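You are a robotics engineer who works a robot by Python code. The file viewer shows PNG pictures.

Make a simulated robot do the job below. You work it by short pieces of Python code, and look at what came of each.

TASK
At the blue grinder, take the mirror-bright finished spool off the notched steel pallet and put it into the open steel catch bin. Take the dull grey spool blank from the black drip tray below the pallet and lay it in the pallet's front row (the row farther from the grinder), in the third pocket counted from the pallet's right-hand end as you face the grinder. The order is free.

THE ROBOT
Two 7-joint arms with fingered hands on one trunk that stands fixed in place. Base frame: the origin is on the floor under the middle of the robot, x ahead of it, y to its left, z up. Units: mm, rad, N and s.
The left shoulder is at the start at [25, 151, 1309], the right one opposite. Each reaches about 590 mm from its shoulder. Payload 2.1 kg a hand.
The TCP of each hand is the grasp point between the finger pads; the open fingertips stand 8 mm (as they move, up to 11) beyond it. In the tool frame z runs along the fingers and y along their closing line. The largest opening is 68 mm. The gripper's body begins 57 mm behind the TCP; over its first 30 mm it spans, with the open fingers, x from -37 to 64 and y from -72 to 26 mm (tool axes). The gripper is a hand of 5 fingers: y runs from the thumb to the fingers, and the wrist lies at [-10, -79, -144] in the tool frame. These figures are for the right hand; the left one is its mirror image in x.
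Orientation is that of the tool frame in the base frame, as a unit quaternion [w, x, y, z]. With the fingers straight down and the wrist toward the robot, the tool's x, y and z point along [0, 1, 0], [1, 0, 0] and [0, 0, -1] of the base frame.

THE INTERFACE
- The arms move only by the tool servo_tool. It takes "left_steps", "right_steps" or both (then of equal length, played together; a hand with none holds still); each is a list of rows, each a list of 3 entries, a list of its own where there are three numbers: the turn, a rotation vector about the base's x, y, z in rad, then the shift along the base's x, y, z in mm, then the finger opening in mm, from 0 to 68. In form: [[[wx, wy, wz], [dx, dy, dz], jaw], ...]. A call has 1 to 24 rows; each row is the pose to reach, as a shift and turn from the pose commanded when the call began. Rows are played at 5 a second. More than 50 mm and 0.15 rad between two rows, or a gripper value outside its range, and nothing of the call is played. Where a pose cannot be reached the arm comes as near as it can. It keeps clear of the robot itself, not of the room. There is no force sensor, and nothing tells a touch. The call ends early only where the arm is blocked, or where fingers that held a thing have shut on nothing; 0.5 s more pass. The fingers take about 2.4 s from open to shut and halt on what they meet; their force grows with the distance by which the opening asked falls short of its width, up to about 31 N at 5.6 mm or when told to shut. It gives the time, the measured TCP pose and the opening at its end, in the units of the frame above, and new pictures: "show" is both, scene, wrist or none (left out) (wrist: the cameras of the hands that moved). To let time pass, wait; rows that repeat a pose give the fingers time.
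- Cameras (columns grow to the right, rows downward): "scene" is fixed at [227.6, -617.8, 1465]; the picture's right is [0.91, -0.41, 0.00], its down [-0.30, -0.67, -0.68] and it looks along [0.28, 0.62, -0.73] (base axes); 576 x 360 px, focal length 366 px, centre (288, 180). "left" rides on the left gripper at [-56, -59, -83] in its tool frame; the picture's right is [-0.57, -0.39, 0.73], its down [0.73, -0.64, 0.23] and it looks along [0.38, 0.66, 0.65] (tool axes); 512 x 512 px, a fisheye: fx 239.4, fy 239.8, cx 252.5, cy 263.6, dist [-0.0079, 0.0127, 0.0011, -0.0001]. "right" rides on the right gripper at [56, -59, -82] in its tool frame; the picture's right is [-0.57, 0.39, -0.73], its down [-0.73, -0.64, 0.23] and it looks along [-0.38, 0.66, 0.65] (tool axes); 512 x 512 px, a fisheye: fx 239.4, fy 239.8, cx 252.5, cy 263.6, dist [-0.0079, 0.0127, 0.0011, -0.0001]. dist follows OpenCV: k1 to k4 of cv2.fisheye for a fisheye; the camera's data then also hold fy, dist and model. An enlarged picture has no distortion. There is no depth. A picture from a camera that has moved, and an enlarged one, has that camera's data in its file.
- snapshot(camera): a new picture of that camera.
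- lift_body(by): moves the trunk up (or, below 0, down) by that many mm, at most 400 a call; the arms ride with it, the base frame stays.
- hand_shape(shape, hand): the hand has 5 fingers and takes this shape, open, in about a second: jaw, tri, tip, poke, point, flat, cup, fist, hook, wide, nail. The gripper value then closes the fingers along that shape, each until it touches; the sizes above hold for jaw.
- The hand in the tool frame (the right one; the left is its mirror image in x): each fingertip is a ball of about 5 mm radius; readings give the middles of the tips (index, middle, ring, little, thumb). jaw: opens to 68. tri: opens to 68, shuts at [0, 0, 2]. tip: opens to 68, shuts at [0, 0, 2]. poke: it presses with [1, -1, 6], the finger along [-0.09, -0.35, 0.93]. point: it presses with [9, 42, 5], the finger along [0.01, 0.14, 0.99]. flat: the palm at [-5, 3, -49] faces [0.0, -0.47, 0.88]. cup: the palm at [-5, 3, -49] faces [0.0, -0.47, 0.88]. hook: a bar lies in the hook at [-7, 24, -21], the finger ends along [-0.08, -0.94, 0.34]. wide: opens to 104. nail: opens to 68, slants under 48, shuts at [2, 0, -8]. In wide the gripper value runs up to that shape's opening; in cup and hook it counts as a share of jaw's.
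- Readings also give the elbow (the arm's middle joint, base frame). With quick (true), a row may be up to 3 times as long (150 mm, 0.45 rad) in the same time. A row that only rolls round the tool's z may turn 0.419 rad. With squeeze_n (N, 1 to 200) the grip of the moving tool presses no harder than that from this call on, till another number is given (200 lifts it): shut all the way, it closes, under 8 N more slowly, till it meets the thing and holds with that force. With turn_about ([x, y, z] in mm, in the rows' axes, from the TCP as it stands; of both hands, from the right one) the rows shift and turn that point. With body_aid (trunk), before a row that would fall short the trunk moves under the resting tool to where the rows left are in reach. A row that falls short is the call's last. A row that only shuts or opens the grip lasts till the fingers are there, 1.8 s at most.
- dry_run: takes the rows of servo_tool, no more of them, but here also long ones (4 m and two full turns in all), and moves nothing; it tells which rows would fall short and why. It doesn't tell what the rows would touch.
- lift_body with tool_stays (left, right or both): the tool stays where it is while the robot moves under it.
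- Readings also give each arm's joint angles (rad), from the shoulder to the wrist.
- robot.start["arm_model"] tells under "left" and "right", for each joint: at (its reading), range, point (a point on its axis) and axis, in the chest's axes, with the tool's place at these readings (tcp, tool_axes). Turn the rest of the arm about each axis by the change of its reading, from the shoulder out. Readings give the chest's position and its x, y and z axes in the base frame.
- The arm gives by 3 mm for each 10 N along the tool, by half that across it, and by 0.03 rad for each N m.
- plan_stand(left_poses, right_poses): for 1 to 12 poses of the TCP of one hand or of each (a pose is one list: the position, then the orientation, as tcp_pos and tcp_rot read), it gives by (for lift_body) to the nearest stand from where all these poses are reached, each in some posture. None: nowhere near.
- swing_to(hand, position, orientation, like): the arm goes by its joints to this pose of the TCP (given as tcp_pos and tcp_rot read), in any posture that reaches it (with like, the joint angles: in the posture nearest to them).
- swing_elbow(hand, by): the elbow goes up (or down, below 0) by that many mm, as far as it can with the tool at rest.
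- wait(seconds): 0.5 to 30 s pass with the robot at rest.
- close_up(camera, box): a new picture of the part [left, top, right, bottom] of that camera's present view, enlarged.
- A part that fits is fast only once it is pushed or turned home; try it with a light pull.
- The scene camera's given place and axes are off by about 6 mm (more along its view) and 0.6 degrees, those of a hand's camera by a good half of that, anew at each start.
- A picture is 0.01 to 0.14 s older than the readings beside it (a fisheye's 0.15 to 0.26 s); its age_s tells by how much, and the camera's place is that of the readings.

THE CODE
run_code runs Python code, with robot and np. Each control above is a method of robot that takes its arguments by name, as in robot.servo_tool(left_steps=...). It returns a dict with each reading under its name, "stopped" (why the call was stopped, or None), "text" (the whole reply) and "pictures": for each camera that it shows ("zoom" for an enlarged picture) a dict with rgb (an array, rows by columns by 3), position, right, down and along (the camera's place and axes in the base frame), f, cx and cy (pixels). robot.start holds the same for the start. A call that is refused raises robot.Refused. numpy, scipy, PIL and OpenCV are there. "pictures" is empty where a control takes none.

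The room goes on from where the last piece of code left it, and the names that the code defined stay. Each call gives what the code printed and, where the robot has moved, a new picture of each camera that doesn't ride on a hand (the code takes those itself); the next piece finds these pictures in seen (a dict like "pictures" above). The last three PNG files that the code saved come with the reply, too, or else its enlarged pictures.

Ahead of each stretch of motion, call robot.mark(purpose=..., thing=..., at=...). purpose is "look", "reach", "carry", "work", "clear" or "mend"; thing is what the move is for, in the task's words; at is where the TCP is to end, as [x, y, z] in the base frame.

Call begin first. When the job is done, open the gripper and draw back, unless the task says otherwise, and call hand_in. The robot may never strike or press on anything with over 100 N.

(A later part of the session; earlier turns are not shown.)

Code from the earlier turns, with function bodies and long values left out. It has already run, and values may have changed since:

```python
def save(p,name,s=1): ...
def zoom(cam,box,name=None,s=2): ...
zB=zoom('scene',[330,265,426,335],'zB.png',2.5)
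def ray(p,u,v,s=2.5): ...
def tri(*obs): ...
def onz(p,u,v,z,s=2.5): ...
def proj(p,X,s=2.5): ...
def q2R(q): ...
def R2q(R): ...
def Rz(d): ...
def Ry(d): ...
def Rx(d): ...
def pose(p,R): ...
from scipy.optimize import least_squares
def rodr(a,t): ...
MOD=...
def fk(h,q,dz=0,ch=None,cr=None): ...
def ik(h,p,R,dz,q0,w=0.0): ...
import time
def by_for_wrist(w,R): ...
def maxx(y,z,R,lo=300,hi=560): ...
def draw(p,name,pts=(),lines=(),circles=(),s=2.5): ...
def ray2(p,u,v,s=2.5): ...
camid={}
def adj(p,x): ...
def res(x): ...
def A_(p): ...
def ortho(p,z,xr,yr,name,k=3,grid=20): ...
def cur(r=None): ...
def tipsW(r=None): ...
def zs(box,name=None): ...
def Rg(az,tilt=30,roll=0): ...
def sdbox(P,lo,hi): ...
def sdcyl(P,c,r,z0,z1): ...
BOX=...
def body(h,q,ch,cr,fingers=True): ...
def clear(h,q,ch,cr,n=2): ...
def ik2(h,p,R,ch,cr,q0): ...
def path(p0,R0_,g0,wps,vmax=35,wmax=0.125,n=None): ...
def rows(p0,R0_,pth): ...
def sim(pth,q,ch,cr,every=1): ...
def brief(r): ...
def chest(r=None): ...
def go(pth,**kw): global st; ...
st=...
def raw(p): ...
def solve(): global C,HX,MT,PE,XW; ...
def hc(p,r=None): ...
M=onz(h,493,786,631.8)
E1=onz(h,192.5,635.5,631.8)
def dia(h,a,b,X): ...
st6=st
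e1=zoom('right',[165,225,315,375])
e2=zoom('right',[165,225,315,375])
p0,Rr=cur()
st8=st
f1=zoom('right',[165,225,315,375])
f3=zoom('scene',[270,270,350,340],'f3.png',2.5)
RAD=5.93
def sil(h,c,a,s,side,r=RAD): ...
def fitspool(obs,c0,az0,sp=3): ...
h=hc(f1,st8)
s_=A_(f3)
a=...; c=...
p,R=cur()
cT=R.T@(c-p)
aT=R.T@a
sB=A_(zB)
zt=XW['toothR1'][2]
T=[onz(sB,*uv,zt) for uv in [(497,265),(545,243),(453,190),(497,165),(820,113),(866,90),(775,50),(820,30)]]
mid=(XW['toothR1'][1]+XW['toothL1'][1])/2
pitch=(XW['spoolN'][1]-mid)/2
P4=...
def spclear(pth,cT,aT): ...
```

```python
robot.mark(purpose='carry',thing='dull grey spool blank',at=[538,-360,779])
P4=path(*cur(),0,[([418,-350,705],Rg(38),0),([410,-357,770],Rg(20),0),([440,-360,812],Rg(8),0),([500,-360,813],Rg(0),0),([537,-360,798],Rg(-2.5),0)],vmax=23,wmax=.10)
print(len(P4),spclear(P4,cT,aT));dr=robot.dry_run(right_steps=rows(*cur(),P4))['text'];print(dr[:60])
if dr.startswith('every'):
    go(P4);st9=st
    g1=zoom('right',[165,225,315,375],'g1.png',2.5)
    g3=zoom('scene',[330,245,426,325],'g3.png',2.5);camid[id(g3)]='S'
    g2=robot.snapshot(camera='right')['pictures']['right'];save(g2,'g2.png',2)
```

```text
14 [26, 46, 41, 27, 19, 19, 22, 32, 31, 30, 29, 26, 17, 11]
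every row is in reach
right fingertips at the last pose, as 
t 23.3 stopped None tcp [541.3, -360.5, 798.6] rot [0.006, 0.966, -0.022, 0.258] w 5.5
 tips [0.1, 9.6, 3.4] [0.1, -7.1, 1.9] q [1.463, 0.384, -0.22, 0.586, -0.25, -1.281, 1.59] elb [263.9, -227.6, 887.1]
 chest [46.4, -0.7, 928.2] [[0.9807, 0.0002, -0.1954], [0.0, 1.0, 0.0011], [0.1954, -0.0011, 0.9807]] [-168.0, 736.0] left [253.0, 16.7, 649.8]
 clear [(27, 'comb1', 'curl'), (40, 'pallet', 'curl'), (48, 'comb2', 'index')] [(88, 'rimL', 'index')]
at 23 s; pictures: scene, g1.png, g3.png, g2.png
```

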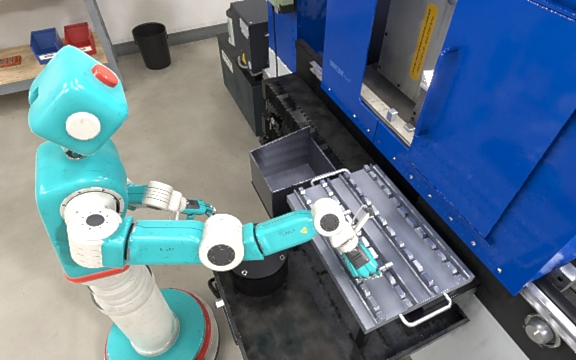

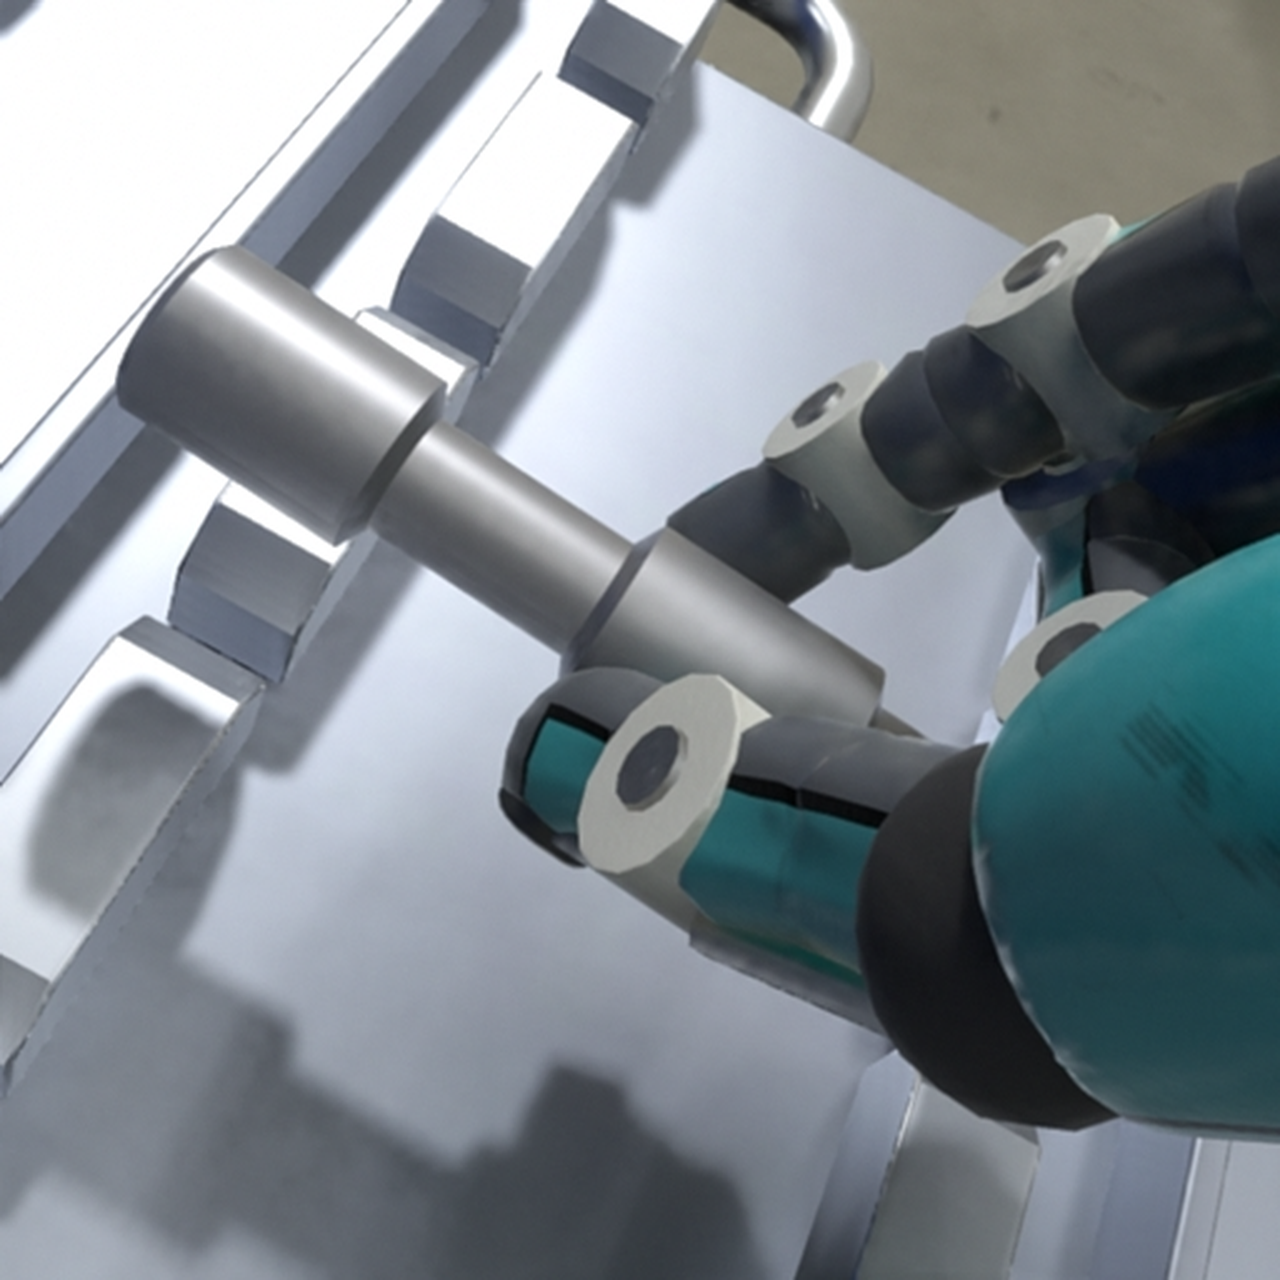

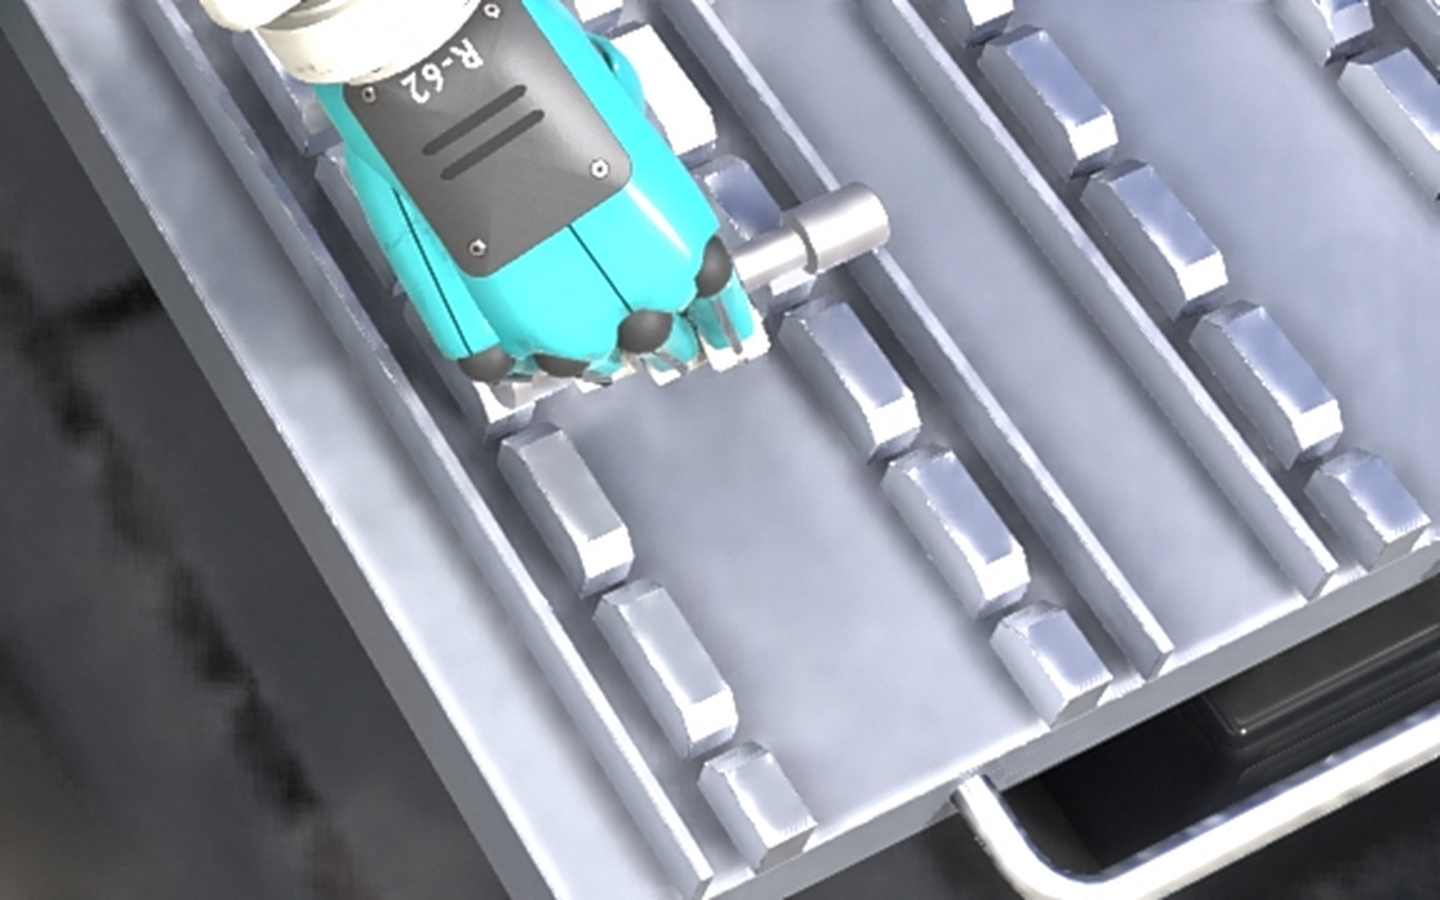

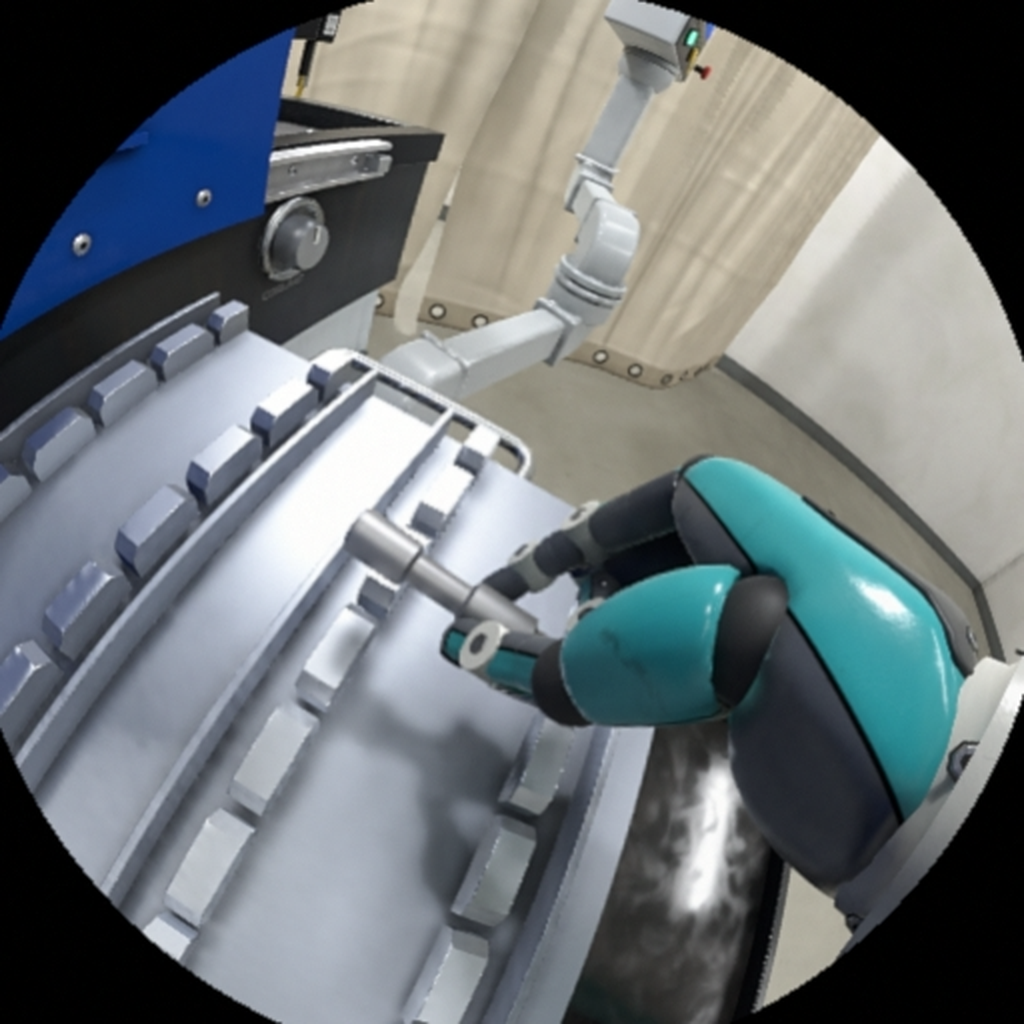

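```python
def py(k): return -361.5+(k-3)*32.95
ZT=777.2;HW=6.5;X1a,X1b,X2a,X2b=501.7,511.0,563.8,573.1
def pnp(h,obs):
    def f(x):
        r=list(x[:3]/2.5)+list(x[3:]/.006)
        for hh,X,u,v,s in obs: r+=list((proj(adj(hh,x),X,s)-[u,v])/2.5)
        return np.array(r)
    s=least_squares(f,np.zeros(6),x_scale=[1,1,1,.002,.002,.002]);print('pnp',s.x[:3],np.degrees(s.x[3:]).round(2).tolist(),(s.fun[6:]*2.5).round());return s.x
h=hc(g1,st9)
x9=pnp(h,[(h,[X,Y,ZT],u,v,2.5) for X,Y,u,v in [(X2a,py(1)-HW,681,45),(X2b,py(1)-HW,606,2),(X2b,py(2)-HW,439,215),(X2a,py(2)-HW,531,266),(X2b,py(2)+HW,362,311),(X2a,py(2)+HW,467,367),(X2b,py(3)-HW,219,501),(X2a,py(3)-HW,332,565),(X2b,py(3)+HW,116,635),(X2a,py(3)+HW,238,705),(X2a,py(4)-HW,50,981)]])
h=adj(h,x9);s_=A_(g3)
print(tri((h,389,464),(s_,803,243)),tri((h,178,326),(s_,872,212)))
c,a=fitspool([(h,24.1,1,444,385),(h,24.1,1,335,544),(h,8.2,1,668,526),(h,8.2,1,558,686),(h,-8.2,1,884,669),(h,38.9,1,234,245),(h,38.9,1,121,406),(s_,24.1,1,789,211),(s_,24.1,1,817,275),(s_,38.9,1,856,181),(s_,38.9,1,884,243),(s_,-38.9,1,513,406)],cur()[0]+[0,0,2],0)
teeth=[[X,py(k)+s*HW,ZT] for X in (X1a,X1b,X2a,X2b) for k in range(1,12) for s in (1,-1)]
def spl(h,c,a): return [(sil(h,c,a,s0,k),sil(h,c,a,s1,k)) for s0,s1 in ((-39.7,-24.1),(-8.2,8.2),(24.1,39.7)) for k in (1,-1)]
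g4=zoom('scene',[355,255,403,287]);camid[id(g4)]='S'
draw(A_(g4),'g4.png',pts=teeth,lines=spl(A_(g4),c,a))
draw(adj(hc(g2),x9),'g2.png',pts=teeth,s=2)
```

```text
pnp [-2.8 -0.2 -0.6] [-0.35, 0.09, 0.43] [ 4.  1. -5. -4. -1. -4.  4.  1. -2.  3. -3.  5.  2. -3.  3. -3. -3.  4. -2.  3.  3. -4.]
(array([ 561.5, -362.8,  800.2]), array([0.3, 0.3])) (array([ 576.2, -363.2,  801.3]), array([0.4, 0.4]))
centre [ 537.6 -362.1  798.8] az -1.8 pitch 3.7 res [ 2. -4. -2.  3. -3. -2. -1.  6.  4.  1.  4. -0. -1.  4.  2.  0.  4. -2.  5. -0.  8. -1.  3.  1.]
at 23 s; pictures: g4.png, g2.png
```

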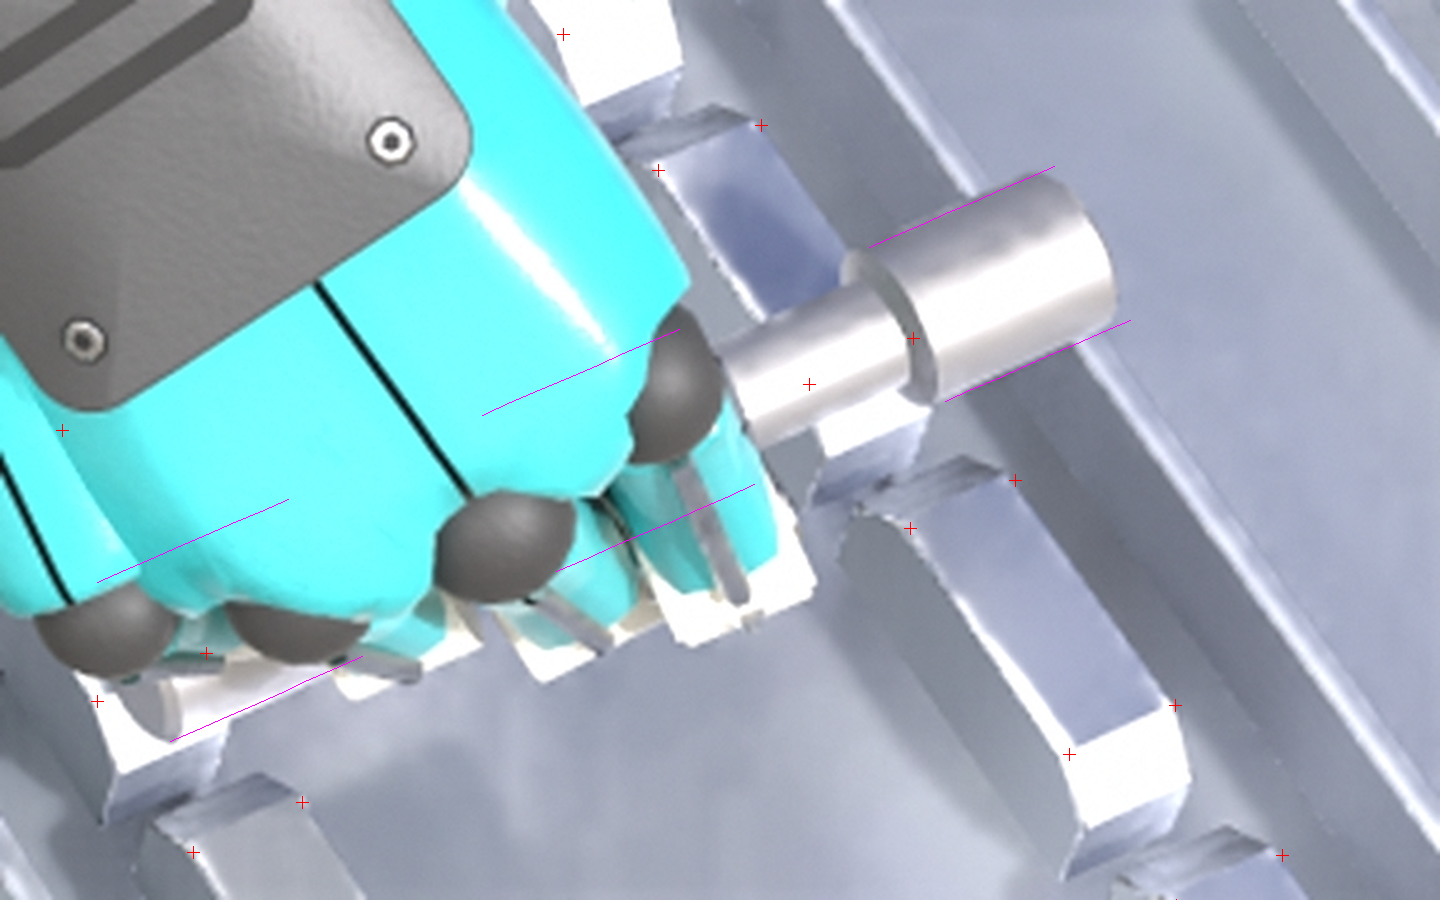

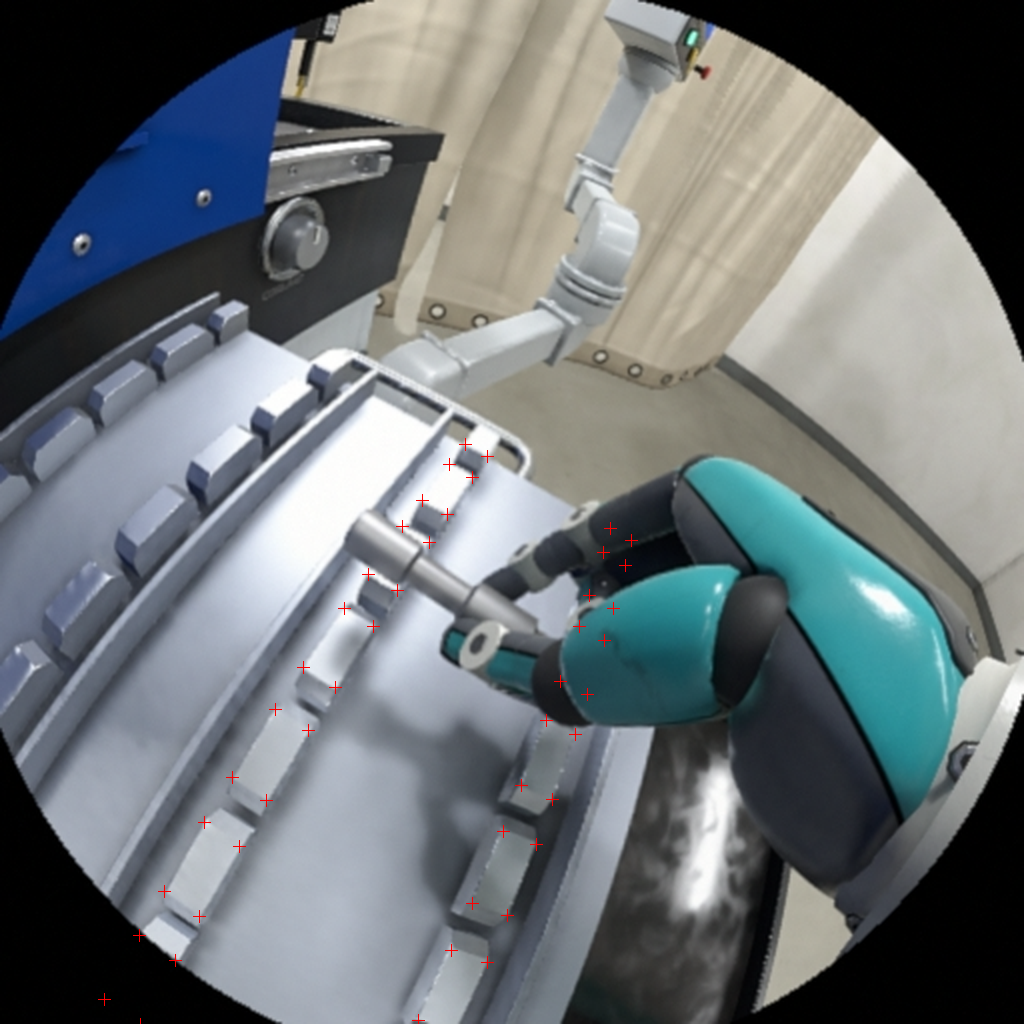

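```python
p0,Rr=cur();dR=Rz(1.4)@Ry(1.5);Rt=dR@Rr;D=np.array([0.0,0.5,-18.8])
P5=[(p0+D*.35,Rz(.7)@Ry(.7)@Rr,0),(p0+D*.7,Rt,0),(p0+D*.9,Rt,0),(p0+D,Rt,0)]
dr=robot.dry_run(right_steps=rows(p0,Rr,P5))['text'];print(dr[:200])
if dr.startswith('every'):
    go(P5);st10=st
    h1=zoom('right',[165,225,315,375]);hh=adj(hc(h1),x9)
    PK=np.array([537.4,-361.5,779.6]);ex=np.array([1.,0,0])
    draw(hh,'h1.png',pts=teeth,lines=spl(hh,PK,ex))
    h4=zoom('scene',[355,258,403,290]);camid[id(h4)]='S'
    draw(A_(h4),'h4.png',lines=spl(A_(h4),PK,ex))
```

```text
every row is in reach
right fingertips at the last pose, as now bent (base frame): [[539.0, -368.0, 777.0], [516.0, -356.0, 810.0], [503.0, -355.0, 808.0], [495.0, -353.0, 808.0], [539.0, -351.0, 778.
t 24.6 stopped None tcp [539.3, -359.2, 779.3] rot [0.006, 0.97, -0.008, 0.242] w 6.2
 tips [-0.1, 10.8, 2.3] [1.8, -7.7, 1.7] q [1.435, 0.379, -0.222, 0.557, -0.246, -1.241, 1.58] elb [262.8, -226.3, 883.9]
 chest [46.4, -0.7, 928.3] [[0.9807, 0.0002, -0.1954], [0.0, 1.0, 0.0011], [0.1954, -0.0011, 0.9807]] [-168.0, 736.0] left [253.1, 16.7, 649.8]
 clear [(9, 'comb1', 'curl'), (23, 'pallet', 'curl'), (36, 'comb2', 'index')] [(88, 'rimL', 'index')]
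at 25 s; pictures: scene, h1.png, h4.png
```

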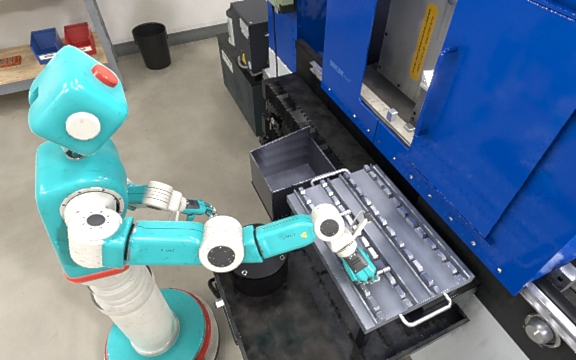

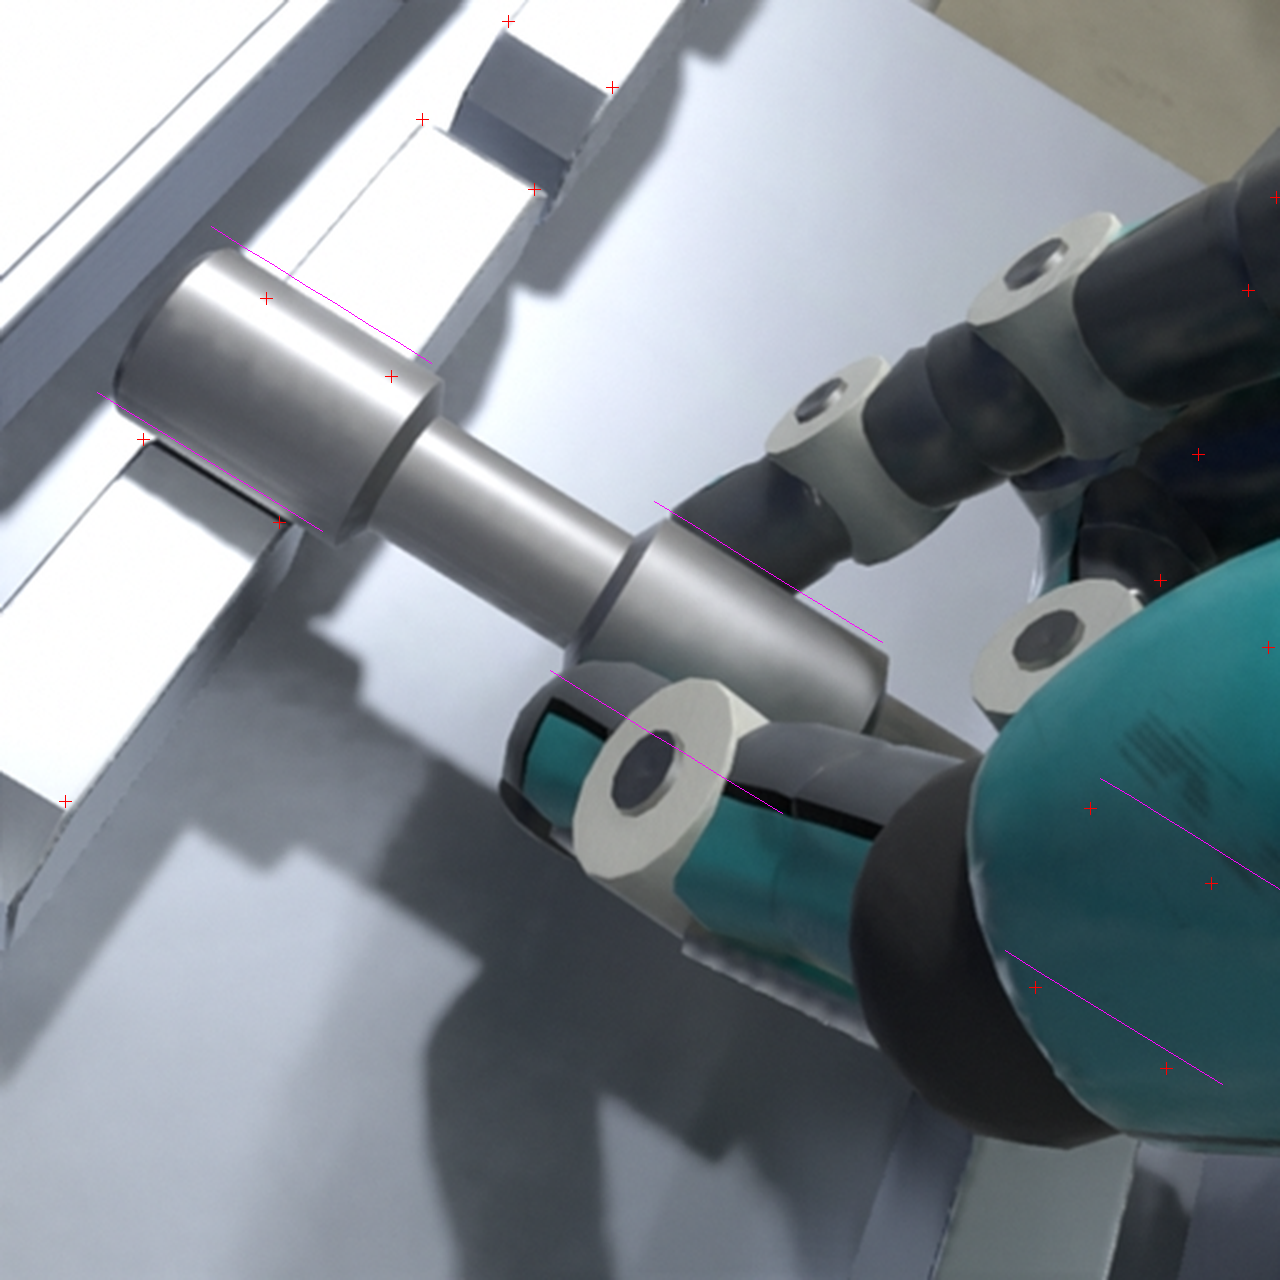

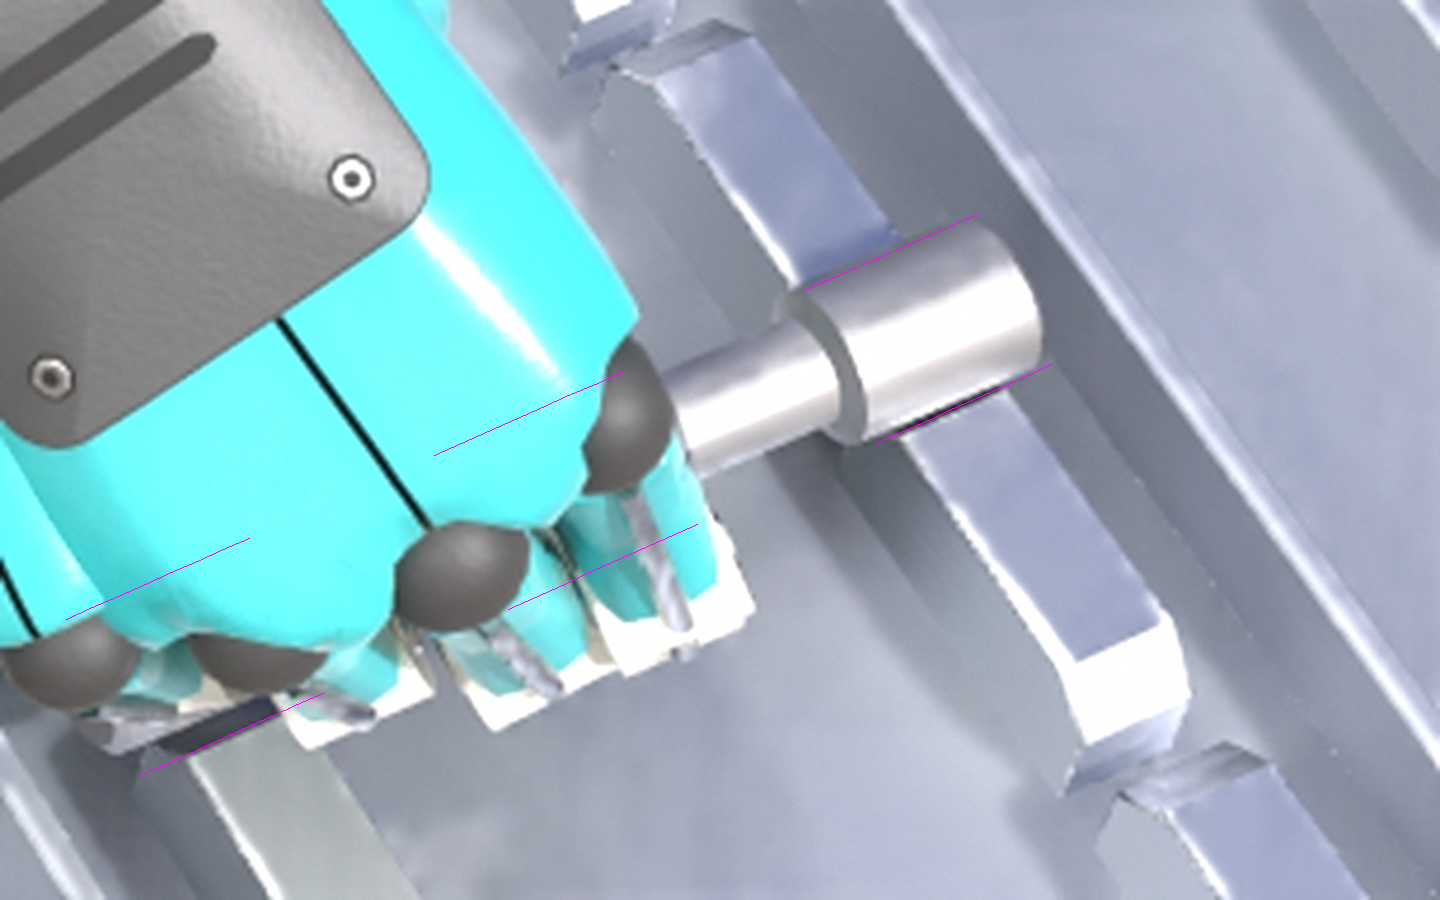

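```python
k1=zoom('scene',[195,180,395,305]);camid[id(k1)]='S'
draw(A_(k1),'k1.png',circles=[(s[1],s[2]) for s in body('right',st['right_joint angles'],*chest())])
def chest_at(dz):
    x=np.interp(-dz,[0,380,500,548],[7.4,46.3,67,76]);t=np.interp(-dz,[0,380,500,548],[.024,.196,.288,.33])
    return np.array([x,-1,1308.5+dz]),Ry(np.degrees(t))
BK=['binF','binR','binB','binL','binFl','pallet','comb1','handleL']
def cl_all(q,ch,cr):
    S=body('right',q,ch,cr);P=np.array([s[1] for s in S]);r=np.array([s[2] for s in S])
    return np.concatenate([sdbox(P,*BOX[k])-r for k in BK]+[sdcyl(P,(349.3,-166.5),77,630,724)-r])
def binopt(dz,th,z,q0,mg=12):
    ch,cr=chest_at(dz);aT=np.array([np.cos(np.radians(th)),0,np.sin(np.radians(th))])
    lo=MOD['right']['rg'][:,0]+.08;hi=MOD['right']['rg'][:,1]-.08;lo[3]=.55
    def f(q):
        p,R,P,A=fk('right',q,ch=ch,cr=cr);a=R@aT;E=np.array([p+40*a,p-40*a])
        return np.r_[(p[2]-z)*.3,60*a[2],np.minimum(cl_all(q,ch,cr)-mg,0),np.minimum(E[:,0]-462,0),np.minimum(612-E[:,0],0),np.minimum(E[:,1]+24,0),np.minimum(98-E[:,1],0),1.5*(q-q0)]
    s=least_squares(f,np.clip(q0,lo+1e-3,hi-1e-3),bounds=(lo,hi),max_nfev=25);q=s.x;p,R,P,A=fk('right',q,ch=ch,cr=cr);a=R@aT
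    print(dz,th,'tcp',p,'az %.0f pitch %.1f roll %.0f'%(np.degrees(np.arctan2(a[1],a[0])),np.degrees(np.arcsin(a[2])),np.degrees(np.arcsin(-R[2,1]))),'wr',P[5],'elb',P[3].round(),q.round(2).tolist(),clear('right',q,ch,cr,3))
    return q
t0=time.time()
ch,cr=chest_at(-500)
qb,e=ik2('right',np.array([525,30,660.]),Rg(22,28,28),ch,cr,[1.7,-.2,-.5,.6,.2,-1.5,1.7]);print(qb,e)
for dz in (-480,-540):
    for th in (22,28): binopt(dz,th,645,qb)
print(time.time()-t0)
```

```text
[ 1.5 -0.2 -0.5  0.9  0.1 -1.7  2. ] 0.0012625408921838174
-480 22 tcp [477.2  51.  664.8] az 99 pitch -1.0 roll 27 wr [474.8 -10.5 817.3] elb [287. -81. 788.] [1.55, -0.3, -0.21, 0.55, 0.36, -1.57, 0.45] [(10, 'binF', 'j7'), (12, 'binR', 'j7'), (15, 'drum', 'fore')]
-480 28 tcp [535.9  41.2 667.2] az 50 pitch -1.1 roll 24 wr [470.9  -0.1 812.6] elb [285. -78. 786.] [1.54, -0.31, -0.27, 0.55, 0.1, -1.37, 1.37] [(10, 'binF', 'j7'), (11, 'binR', 'j7'), (15, 'drum', 'fore')]
-540 22 tcp [506.5  65.5 671.4] az 45 pitch -1.9 roll 32 wr [467.   22.9 825.3] elb [297. -71. 766.] [1.8, -0.32, -0.45, 0.55, 0.41, -1.69, 1.55] [(5, 'drum', 'upper'), (10, 'binF', 'j7'), (19, 'binL', 'cam')]
-540 28 tcp [530.5  55.6 675.2] az 34 pitch -2.2 roll 29 wr [466.9  23.9 823.5] elb [296. -70. 765.] [1.79, -0.32, -0.46, 0.55, 0.3, -1.62, 1.77] [(5, 'drum', 'upper'), (10, 'binF', 'j7'), (21, 'binR', 'fore')]
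1.0919275283813477
at 25 s; pictures: k1.png
```

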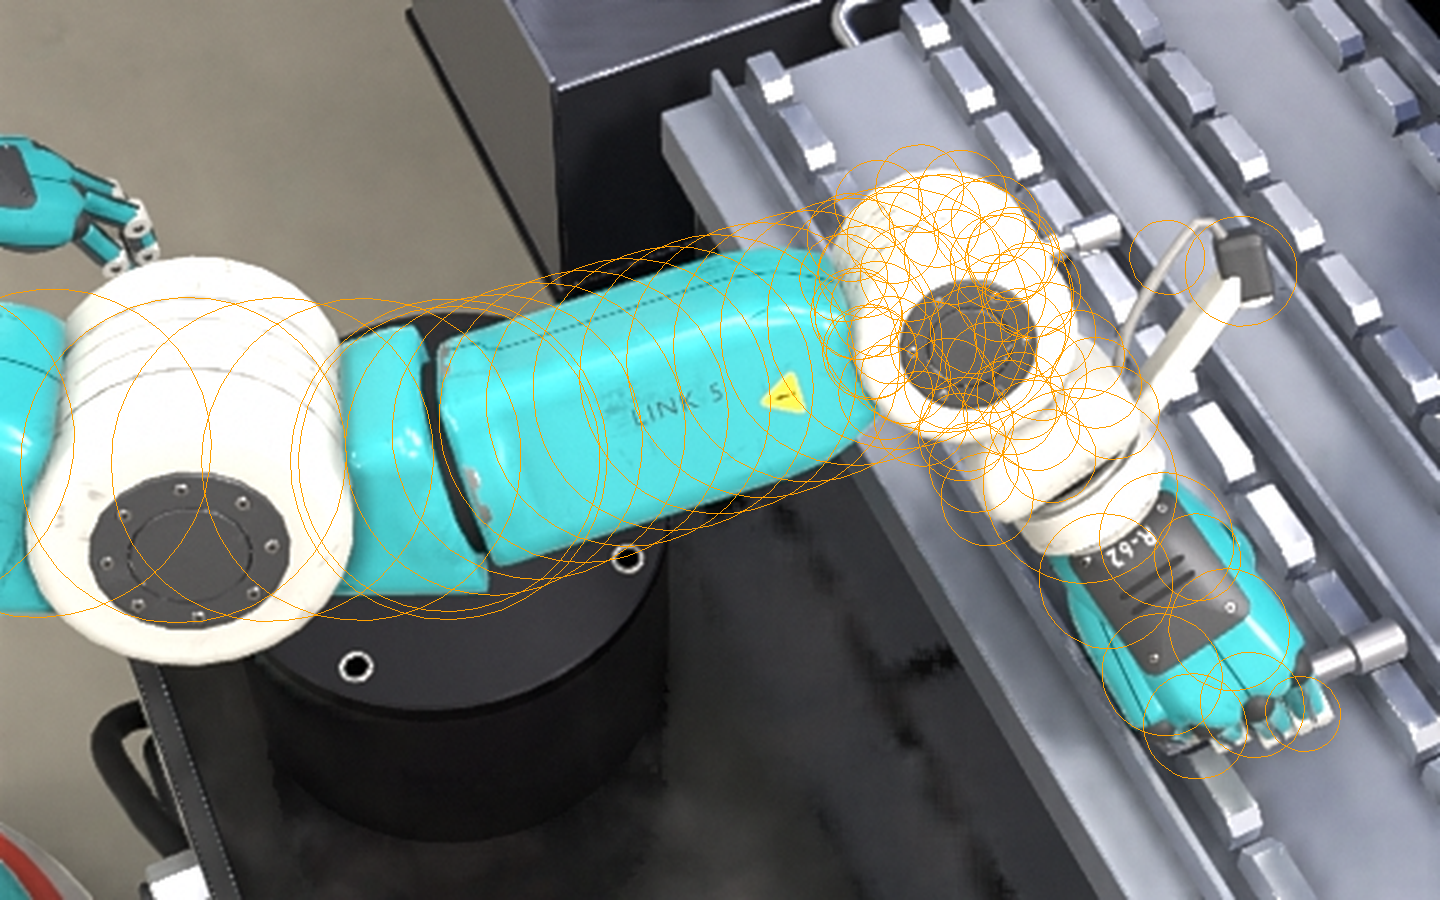

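```python
def body(h,q,ch,cr,fingers=True):
    p,R,P,A=fk(h,q,ch=ch,cr=cr);S=[];sx=1 if h=='right' else -1
    for t in np.linspace(0.2,1,6): S.append(('upper',P[1]+(P[3]-P[1])*t,42))
    e1=np.cross(A[3],A[4]);e2=A[4]
    for s in (-32,32):
        for a in np.linspace(0,2*np.pi,12,endpoint=False): S.append(('elbow',P[3]+s*A[3]+28*(np.cos(a)*e1+np.sin(a)*e2),12))
    for t in np.linspace(0,1,4): S.append(('fore',P[3]+(P[4]-P[3])*t,42))
    for t in np.linspace(0,1,12): S.append(('fore',P[4]+(P[5]-P[4])*t,37-5*t))
    e1=np.cross(A[5],A[6]);e2=A[6]
    for s in (-26,0,26):
        for a in np.linspace(0,2*np.pi,12,endpoint=False): S.append(('wrist',P[5]+s*A[5]+21*(np.cos(a)*e1+np.sin(a)*e2),10))
    for d in (33,46):
      for s in (-1,0,1):
        for s2 in (-1,0,1): S.append(('j7',P[5]+d*A[6]+s*17*A[5]+s2*17*e1,10))
    S.append(('cuff',P[5]+66*A[6],25))
    for n,c,r in [('cam',[59,-66,-89],15),('cam',[45,-72,-108],8),('cam',[35,-52,-88],8),('palm',[-20,-22,-70],18),('palm',[0,-22,-70],18),('palm',[-22,3,-56],16),('palm',[0,3,-56],16),('curl',[-24,12,-35],14),('curl',[-8,14,-30],14),('thumb',[2,-28,-35],12),('index',[2,22,-25],10)]:
        S.append((n,p+R@(np.array(c)*[sx,1,1]),r))
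    return S
p0,Rr=cur();RS=Rg(0,24)
robot.mark(purpose='clear',thing='dull grey spool blank',at=(p0+[0,0,0]).round().tolist())
go([(p0,Rr,26)])
i1=zoom('right',[165,225,315,375],'i1.png',2)
p0,Rr=cur()
P6=path(p0,Rr,26,[(p0+[-2,0,20],Rr,26,1.5),([535,-335,814],Rg(0,27.5),26),([538,-222,814],Rg(0,24.5),26),([541,-196,800],RS,26)],vmax=32)
dr=robot.dry_run(right_steps=rows(p0,Rr,P6))['text'];print(dr[:100]);sim(P6,st['right_joint angles'],*chest(),1)
if dr.startswith('every') and st['right_grip_width']>20:
    robot.mark(purpose='reach',thing='mirror-bright finished spool',at=[542,-196,777])
    go(P6);st11=st
    j1=zoom('right',[150,235,300,385],'j1.png',2.5)
    j3=zoom('scene',[330,255,426,325]);camid[id(j3)]='S';draw(A_(j3),'j3.png',lines=spl(A_(j3),PK,ex))
```

```text
t 26.1 stopped None tcp [539.7, -359.5, 779.1] rot [0.006, 0.97, -0.008, 0.242] w 23.1
 tips [0.3, 18.5, 2.6] [0.9, -18.3, 1.9] q [1.443, 0.375, -0.223, 0.539, -0.248, -1.232, 1.581] elb [266.9, -227.4, 882.2]
 chest [46.3, -0.7, 928.3] [[0.9807, 0.0002, -0.1953], [0.0, 1.0, 0.001], [0.1953, -0.001, 0.9807]] [-168.0, 736.0] left [253.1, 16.7, 649.8]
 clear [(9, 'comb1', 'curl'), (22, 'pallet', 'curl'), (35, 'comb2', 'index')] [(87, 'rimL', 'index')]
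every row is in reach
right fingertips at the last pose, as now bent (base frame): [[541.0, -213.0, 
0 [ 539.3 -359.5  785. ] e0.0 [1.5, 0.37, -0.23, 0.44, -0.26, -1.19, 1.58] elb [ 269. -222.  896.] d421 [(13, 'comb1', 'curl'), (27, 'pallet', 'curl')]
1 [ 537.8 -359.5  798.7] e0.0 [1.5, 0.38, -0.23, 0.52, -0.25, -1.26, 1.55] elb [ 268. -225.  895.] d419 [(27, 'comb1', 'curl'), (41, 'pallet', 'curl')]
2 [ 535.  -333.5  814. ] e0.0 [1.44, 0.36, -0.22, 0.75, -0.24, -1.44, 1.53] elb [ 267. -221.  881.] d410 [(43, 'comb1', 'curl'), (56, 'pallet', 'curl')]
3 [ 535.3 -303.1  814. ] e0.0 [1.41, 0.3, -0.24, 0.83, -0.26, -1.53, 1.56] elb [ 270. -208.  874.] d405 [(43, 'comb1', 'curl'), (57, 'pallet', 'curl')]
4 [ 536.1 -270.6  814. ] e0.0 [1.4, 0.23, -0.27, 0.86, -0.29, -1.61, 1.61] elb [ 273. -193.  872.] d403 [(44, 'comb1', 'curl'), (57, 'pallet', 'curl')]
5 [ 537.2 -238.6  814. ] e0.0 [1.42, 0.15, -0.3, 0.84, -0.32, -1.66, 1.66] elb [ 276. -176.  874.] d404 [(44, 'comb1', 'curl'), (58, 'pallet', 'curl')]
6 [ 539.2 -209.5  809.6] e0.0 [1.44, 0.08, -0.33, 0.78, -0.35, -1.67, 1.71] elb [ 279. -158.  878.] d408 [(40, 'comb1', 'curl'), (54, 'pallet', 'curl')]
7 [ 541. -196.  800.] e0.0 [1.44, 0.04, -0.34, 0.72, -0.36, -1.65, 1.76] elb [ 279. -149.  879.] d411 [(31, 'comb1', 'curl'), (44, 'pallet', 'curl')]
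t 29.0 stopped None tcp [539.7, -195.7, 800.1] rot [-0.002, 0.978, -0.002, 0.21] w 23.1
 tips [0.3, 18.5, 2.6] [0.9, -18.3, 1.9] q [1.407, 0.038, -0.319, 0.806, -0.38, -1.686, 1.742] elb [278.3, -152.1, 872.1]
 chest [47.5, -0.6, 927.9] [[0.9807, 0.0001, -0.1954], [0.0, 1.0, 0.0003], [0.1954, -0.0003, 0.9807]] [-168.0, 736.0] left [253.1, 17.2, 649.8]
 clear [(31, 'comb1', 'curl'), (45, 'pallet', 'curl'), (48, 'comb2', 'index')] [(87, 'rimL', 'index')]
at 29 s; pictures: scene, i1.png, j1.png, j3.png
```

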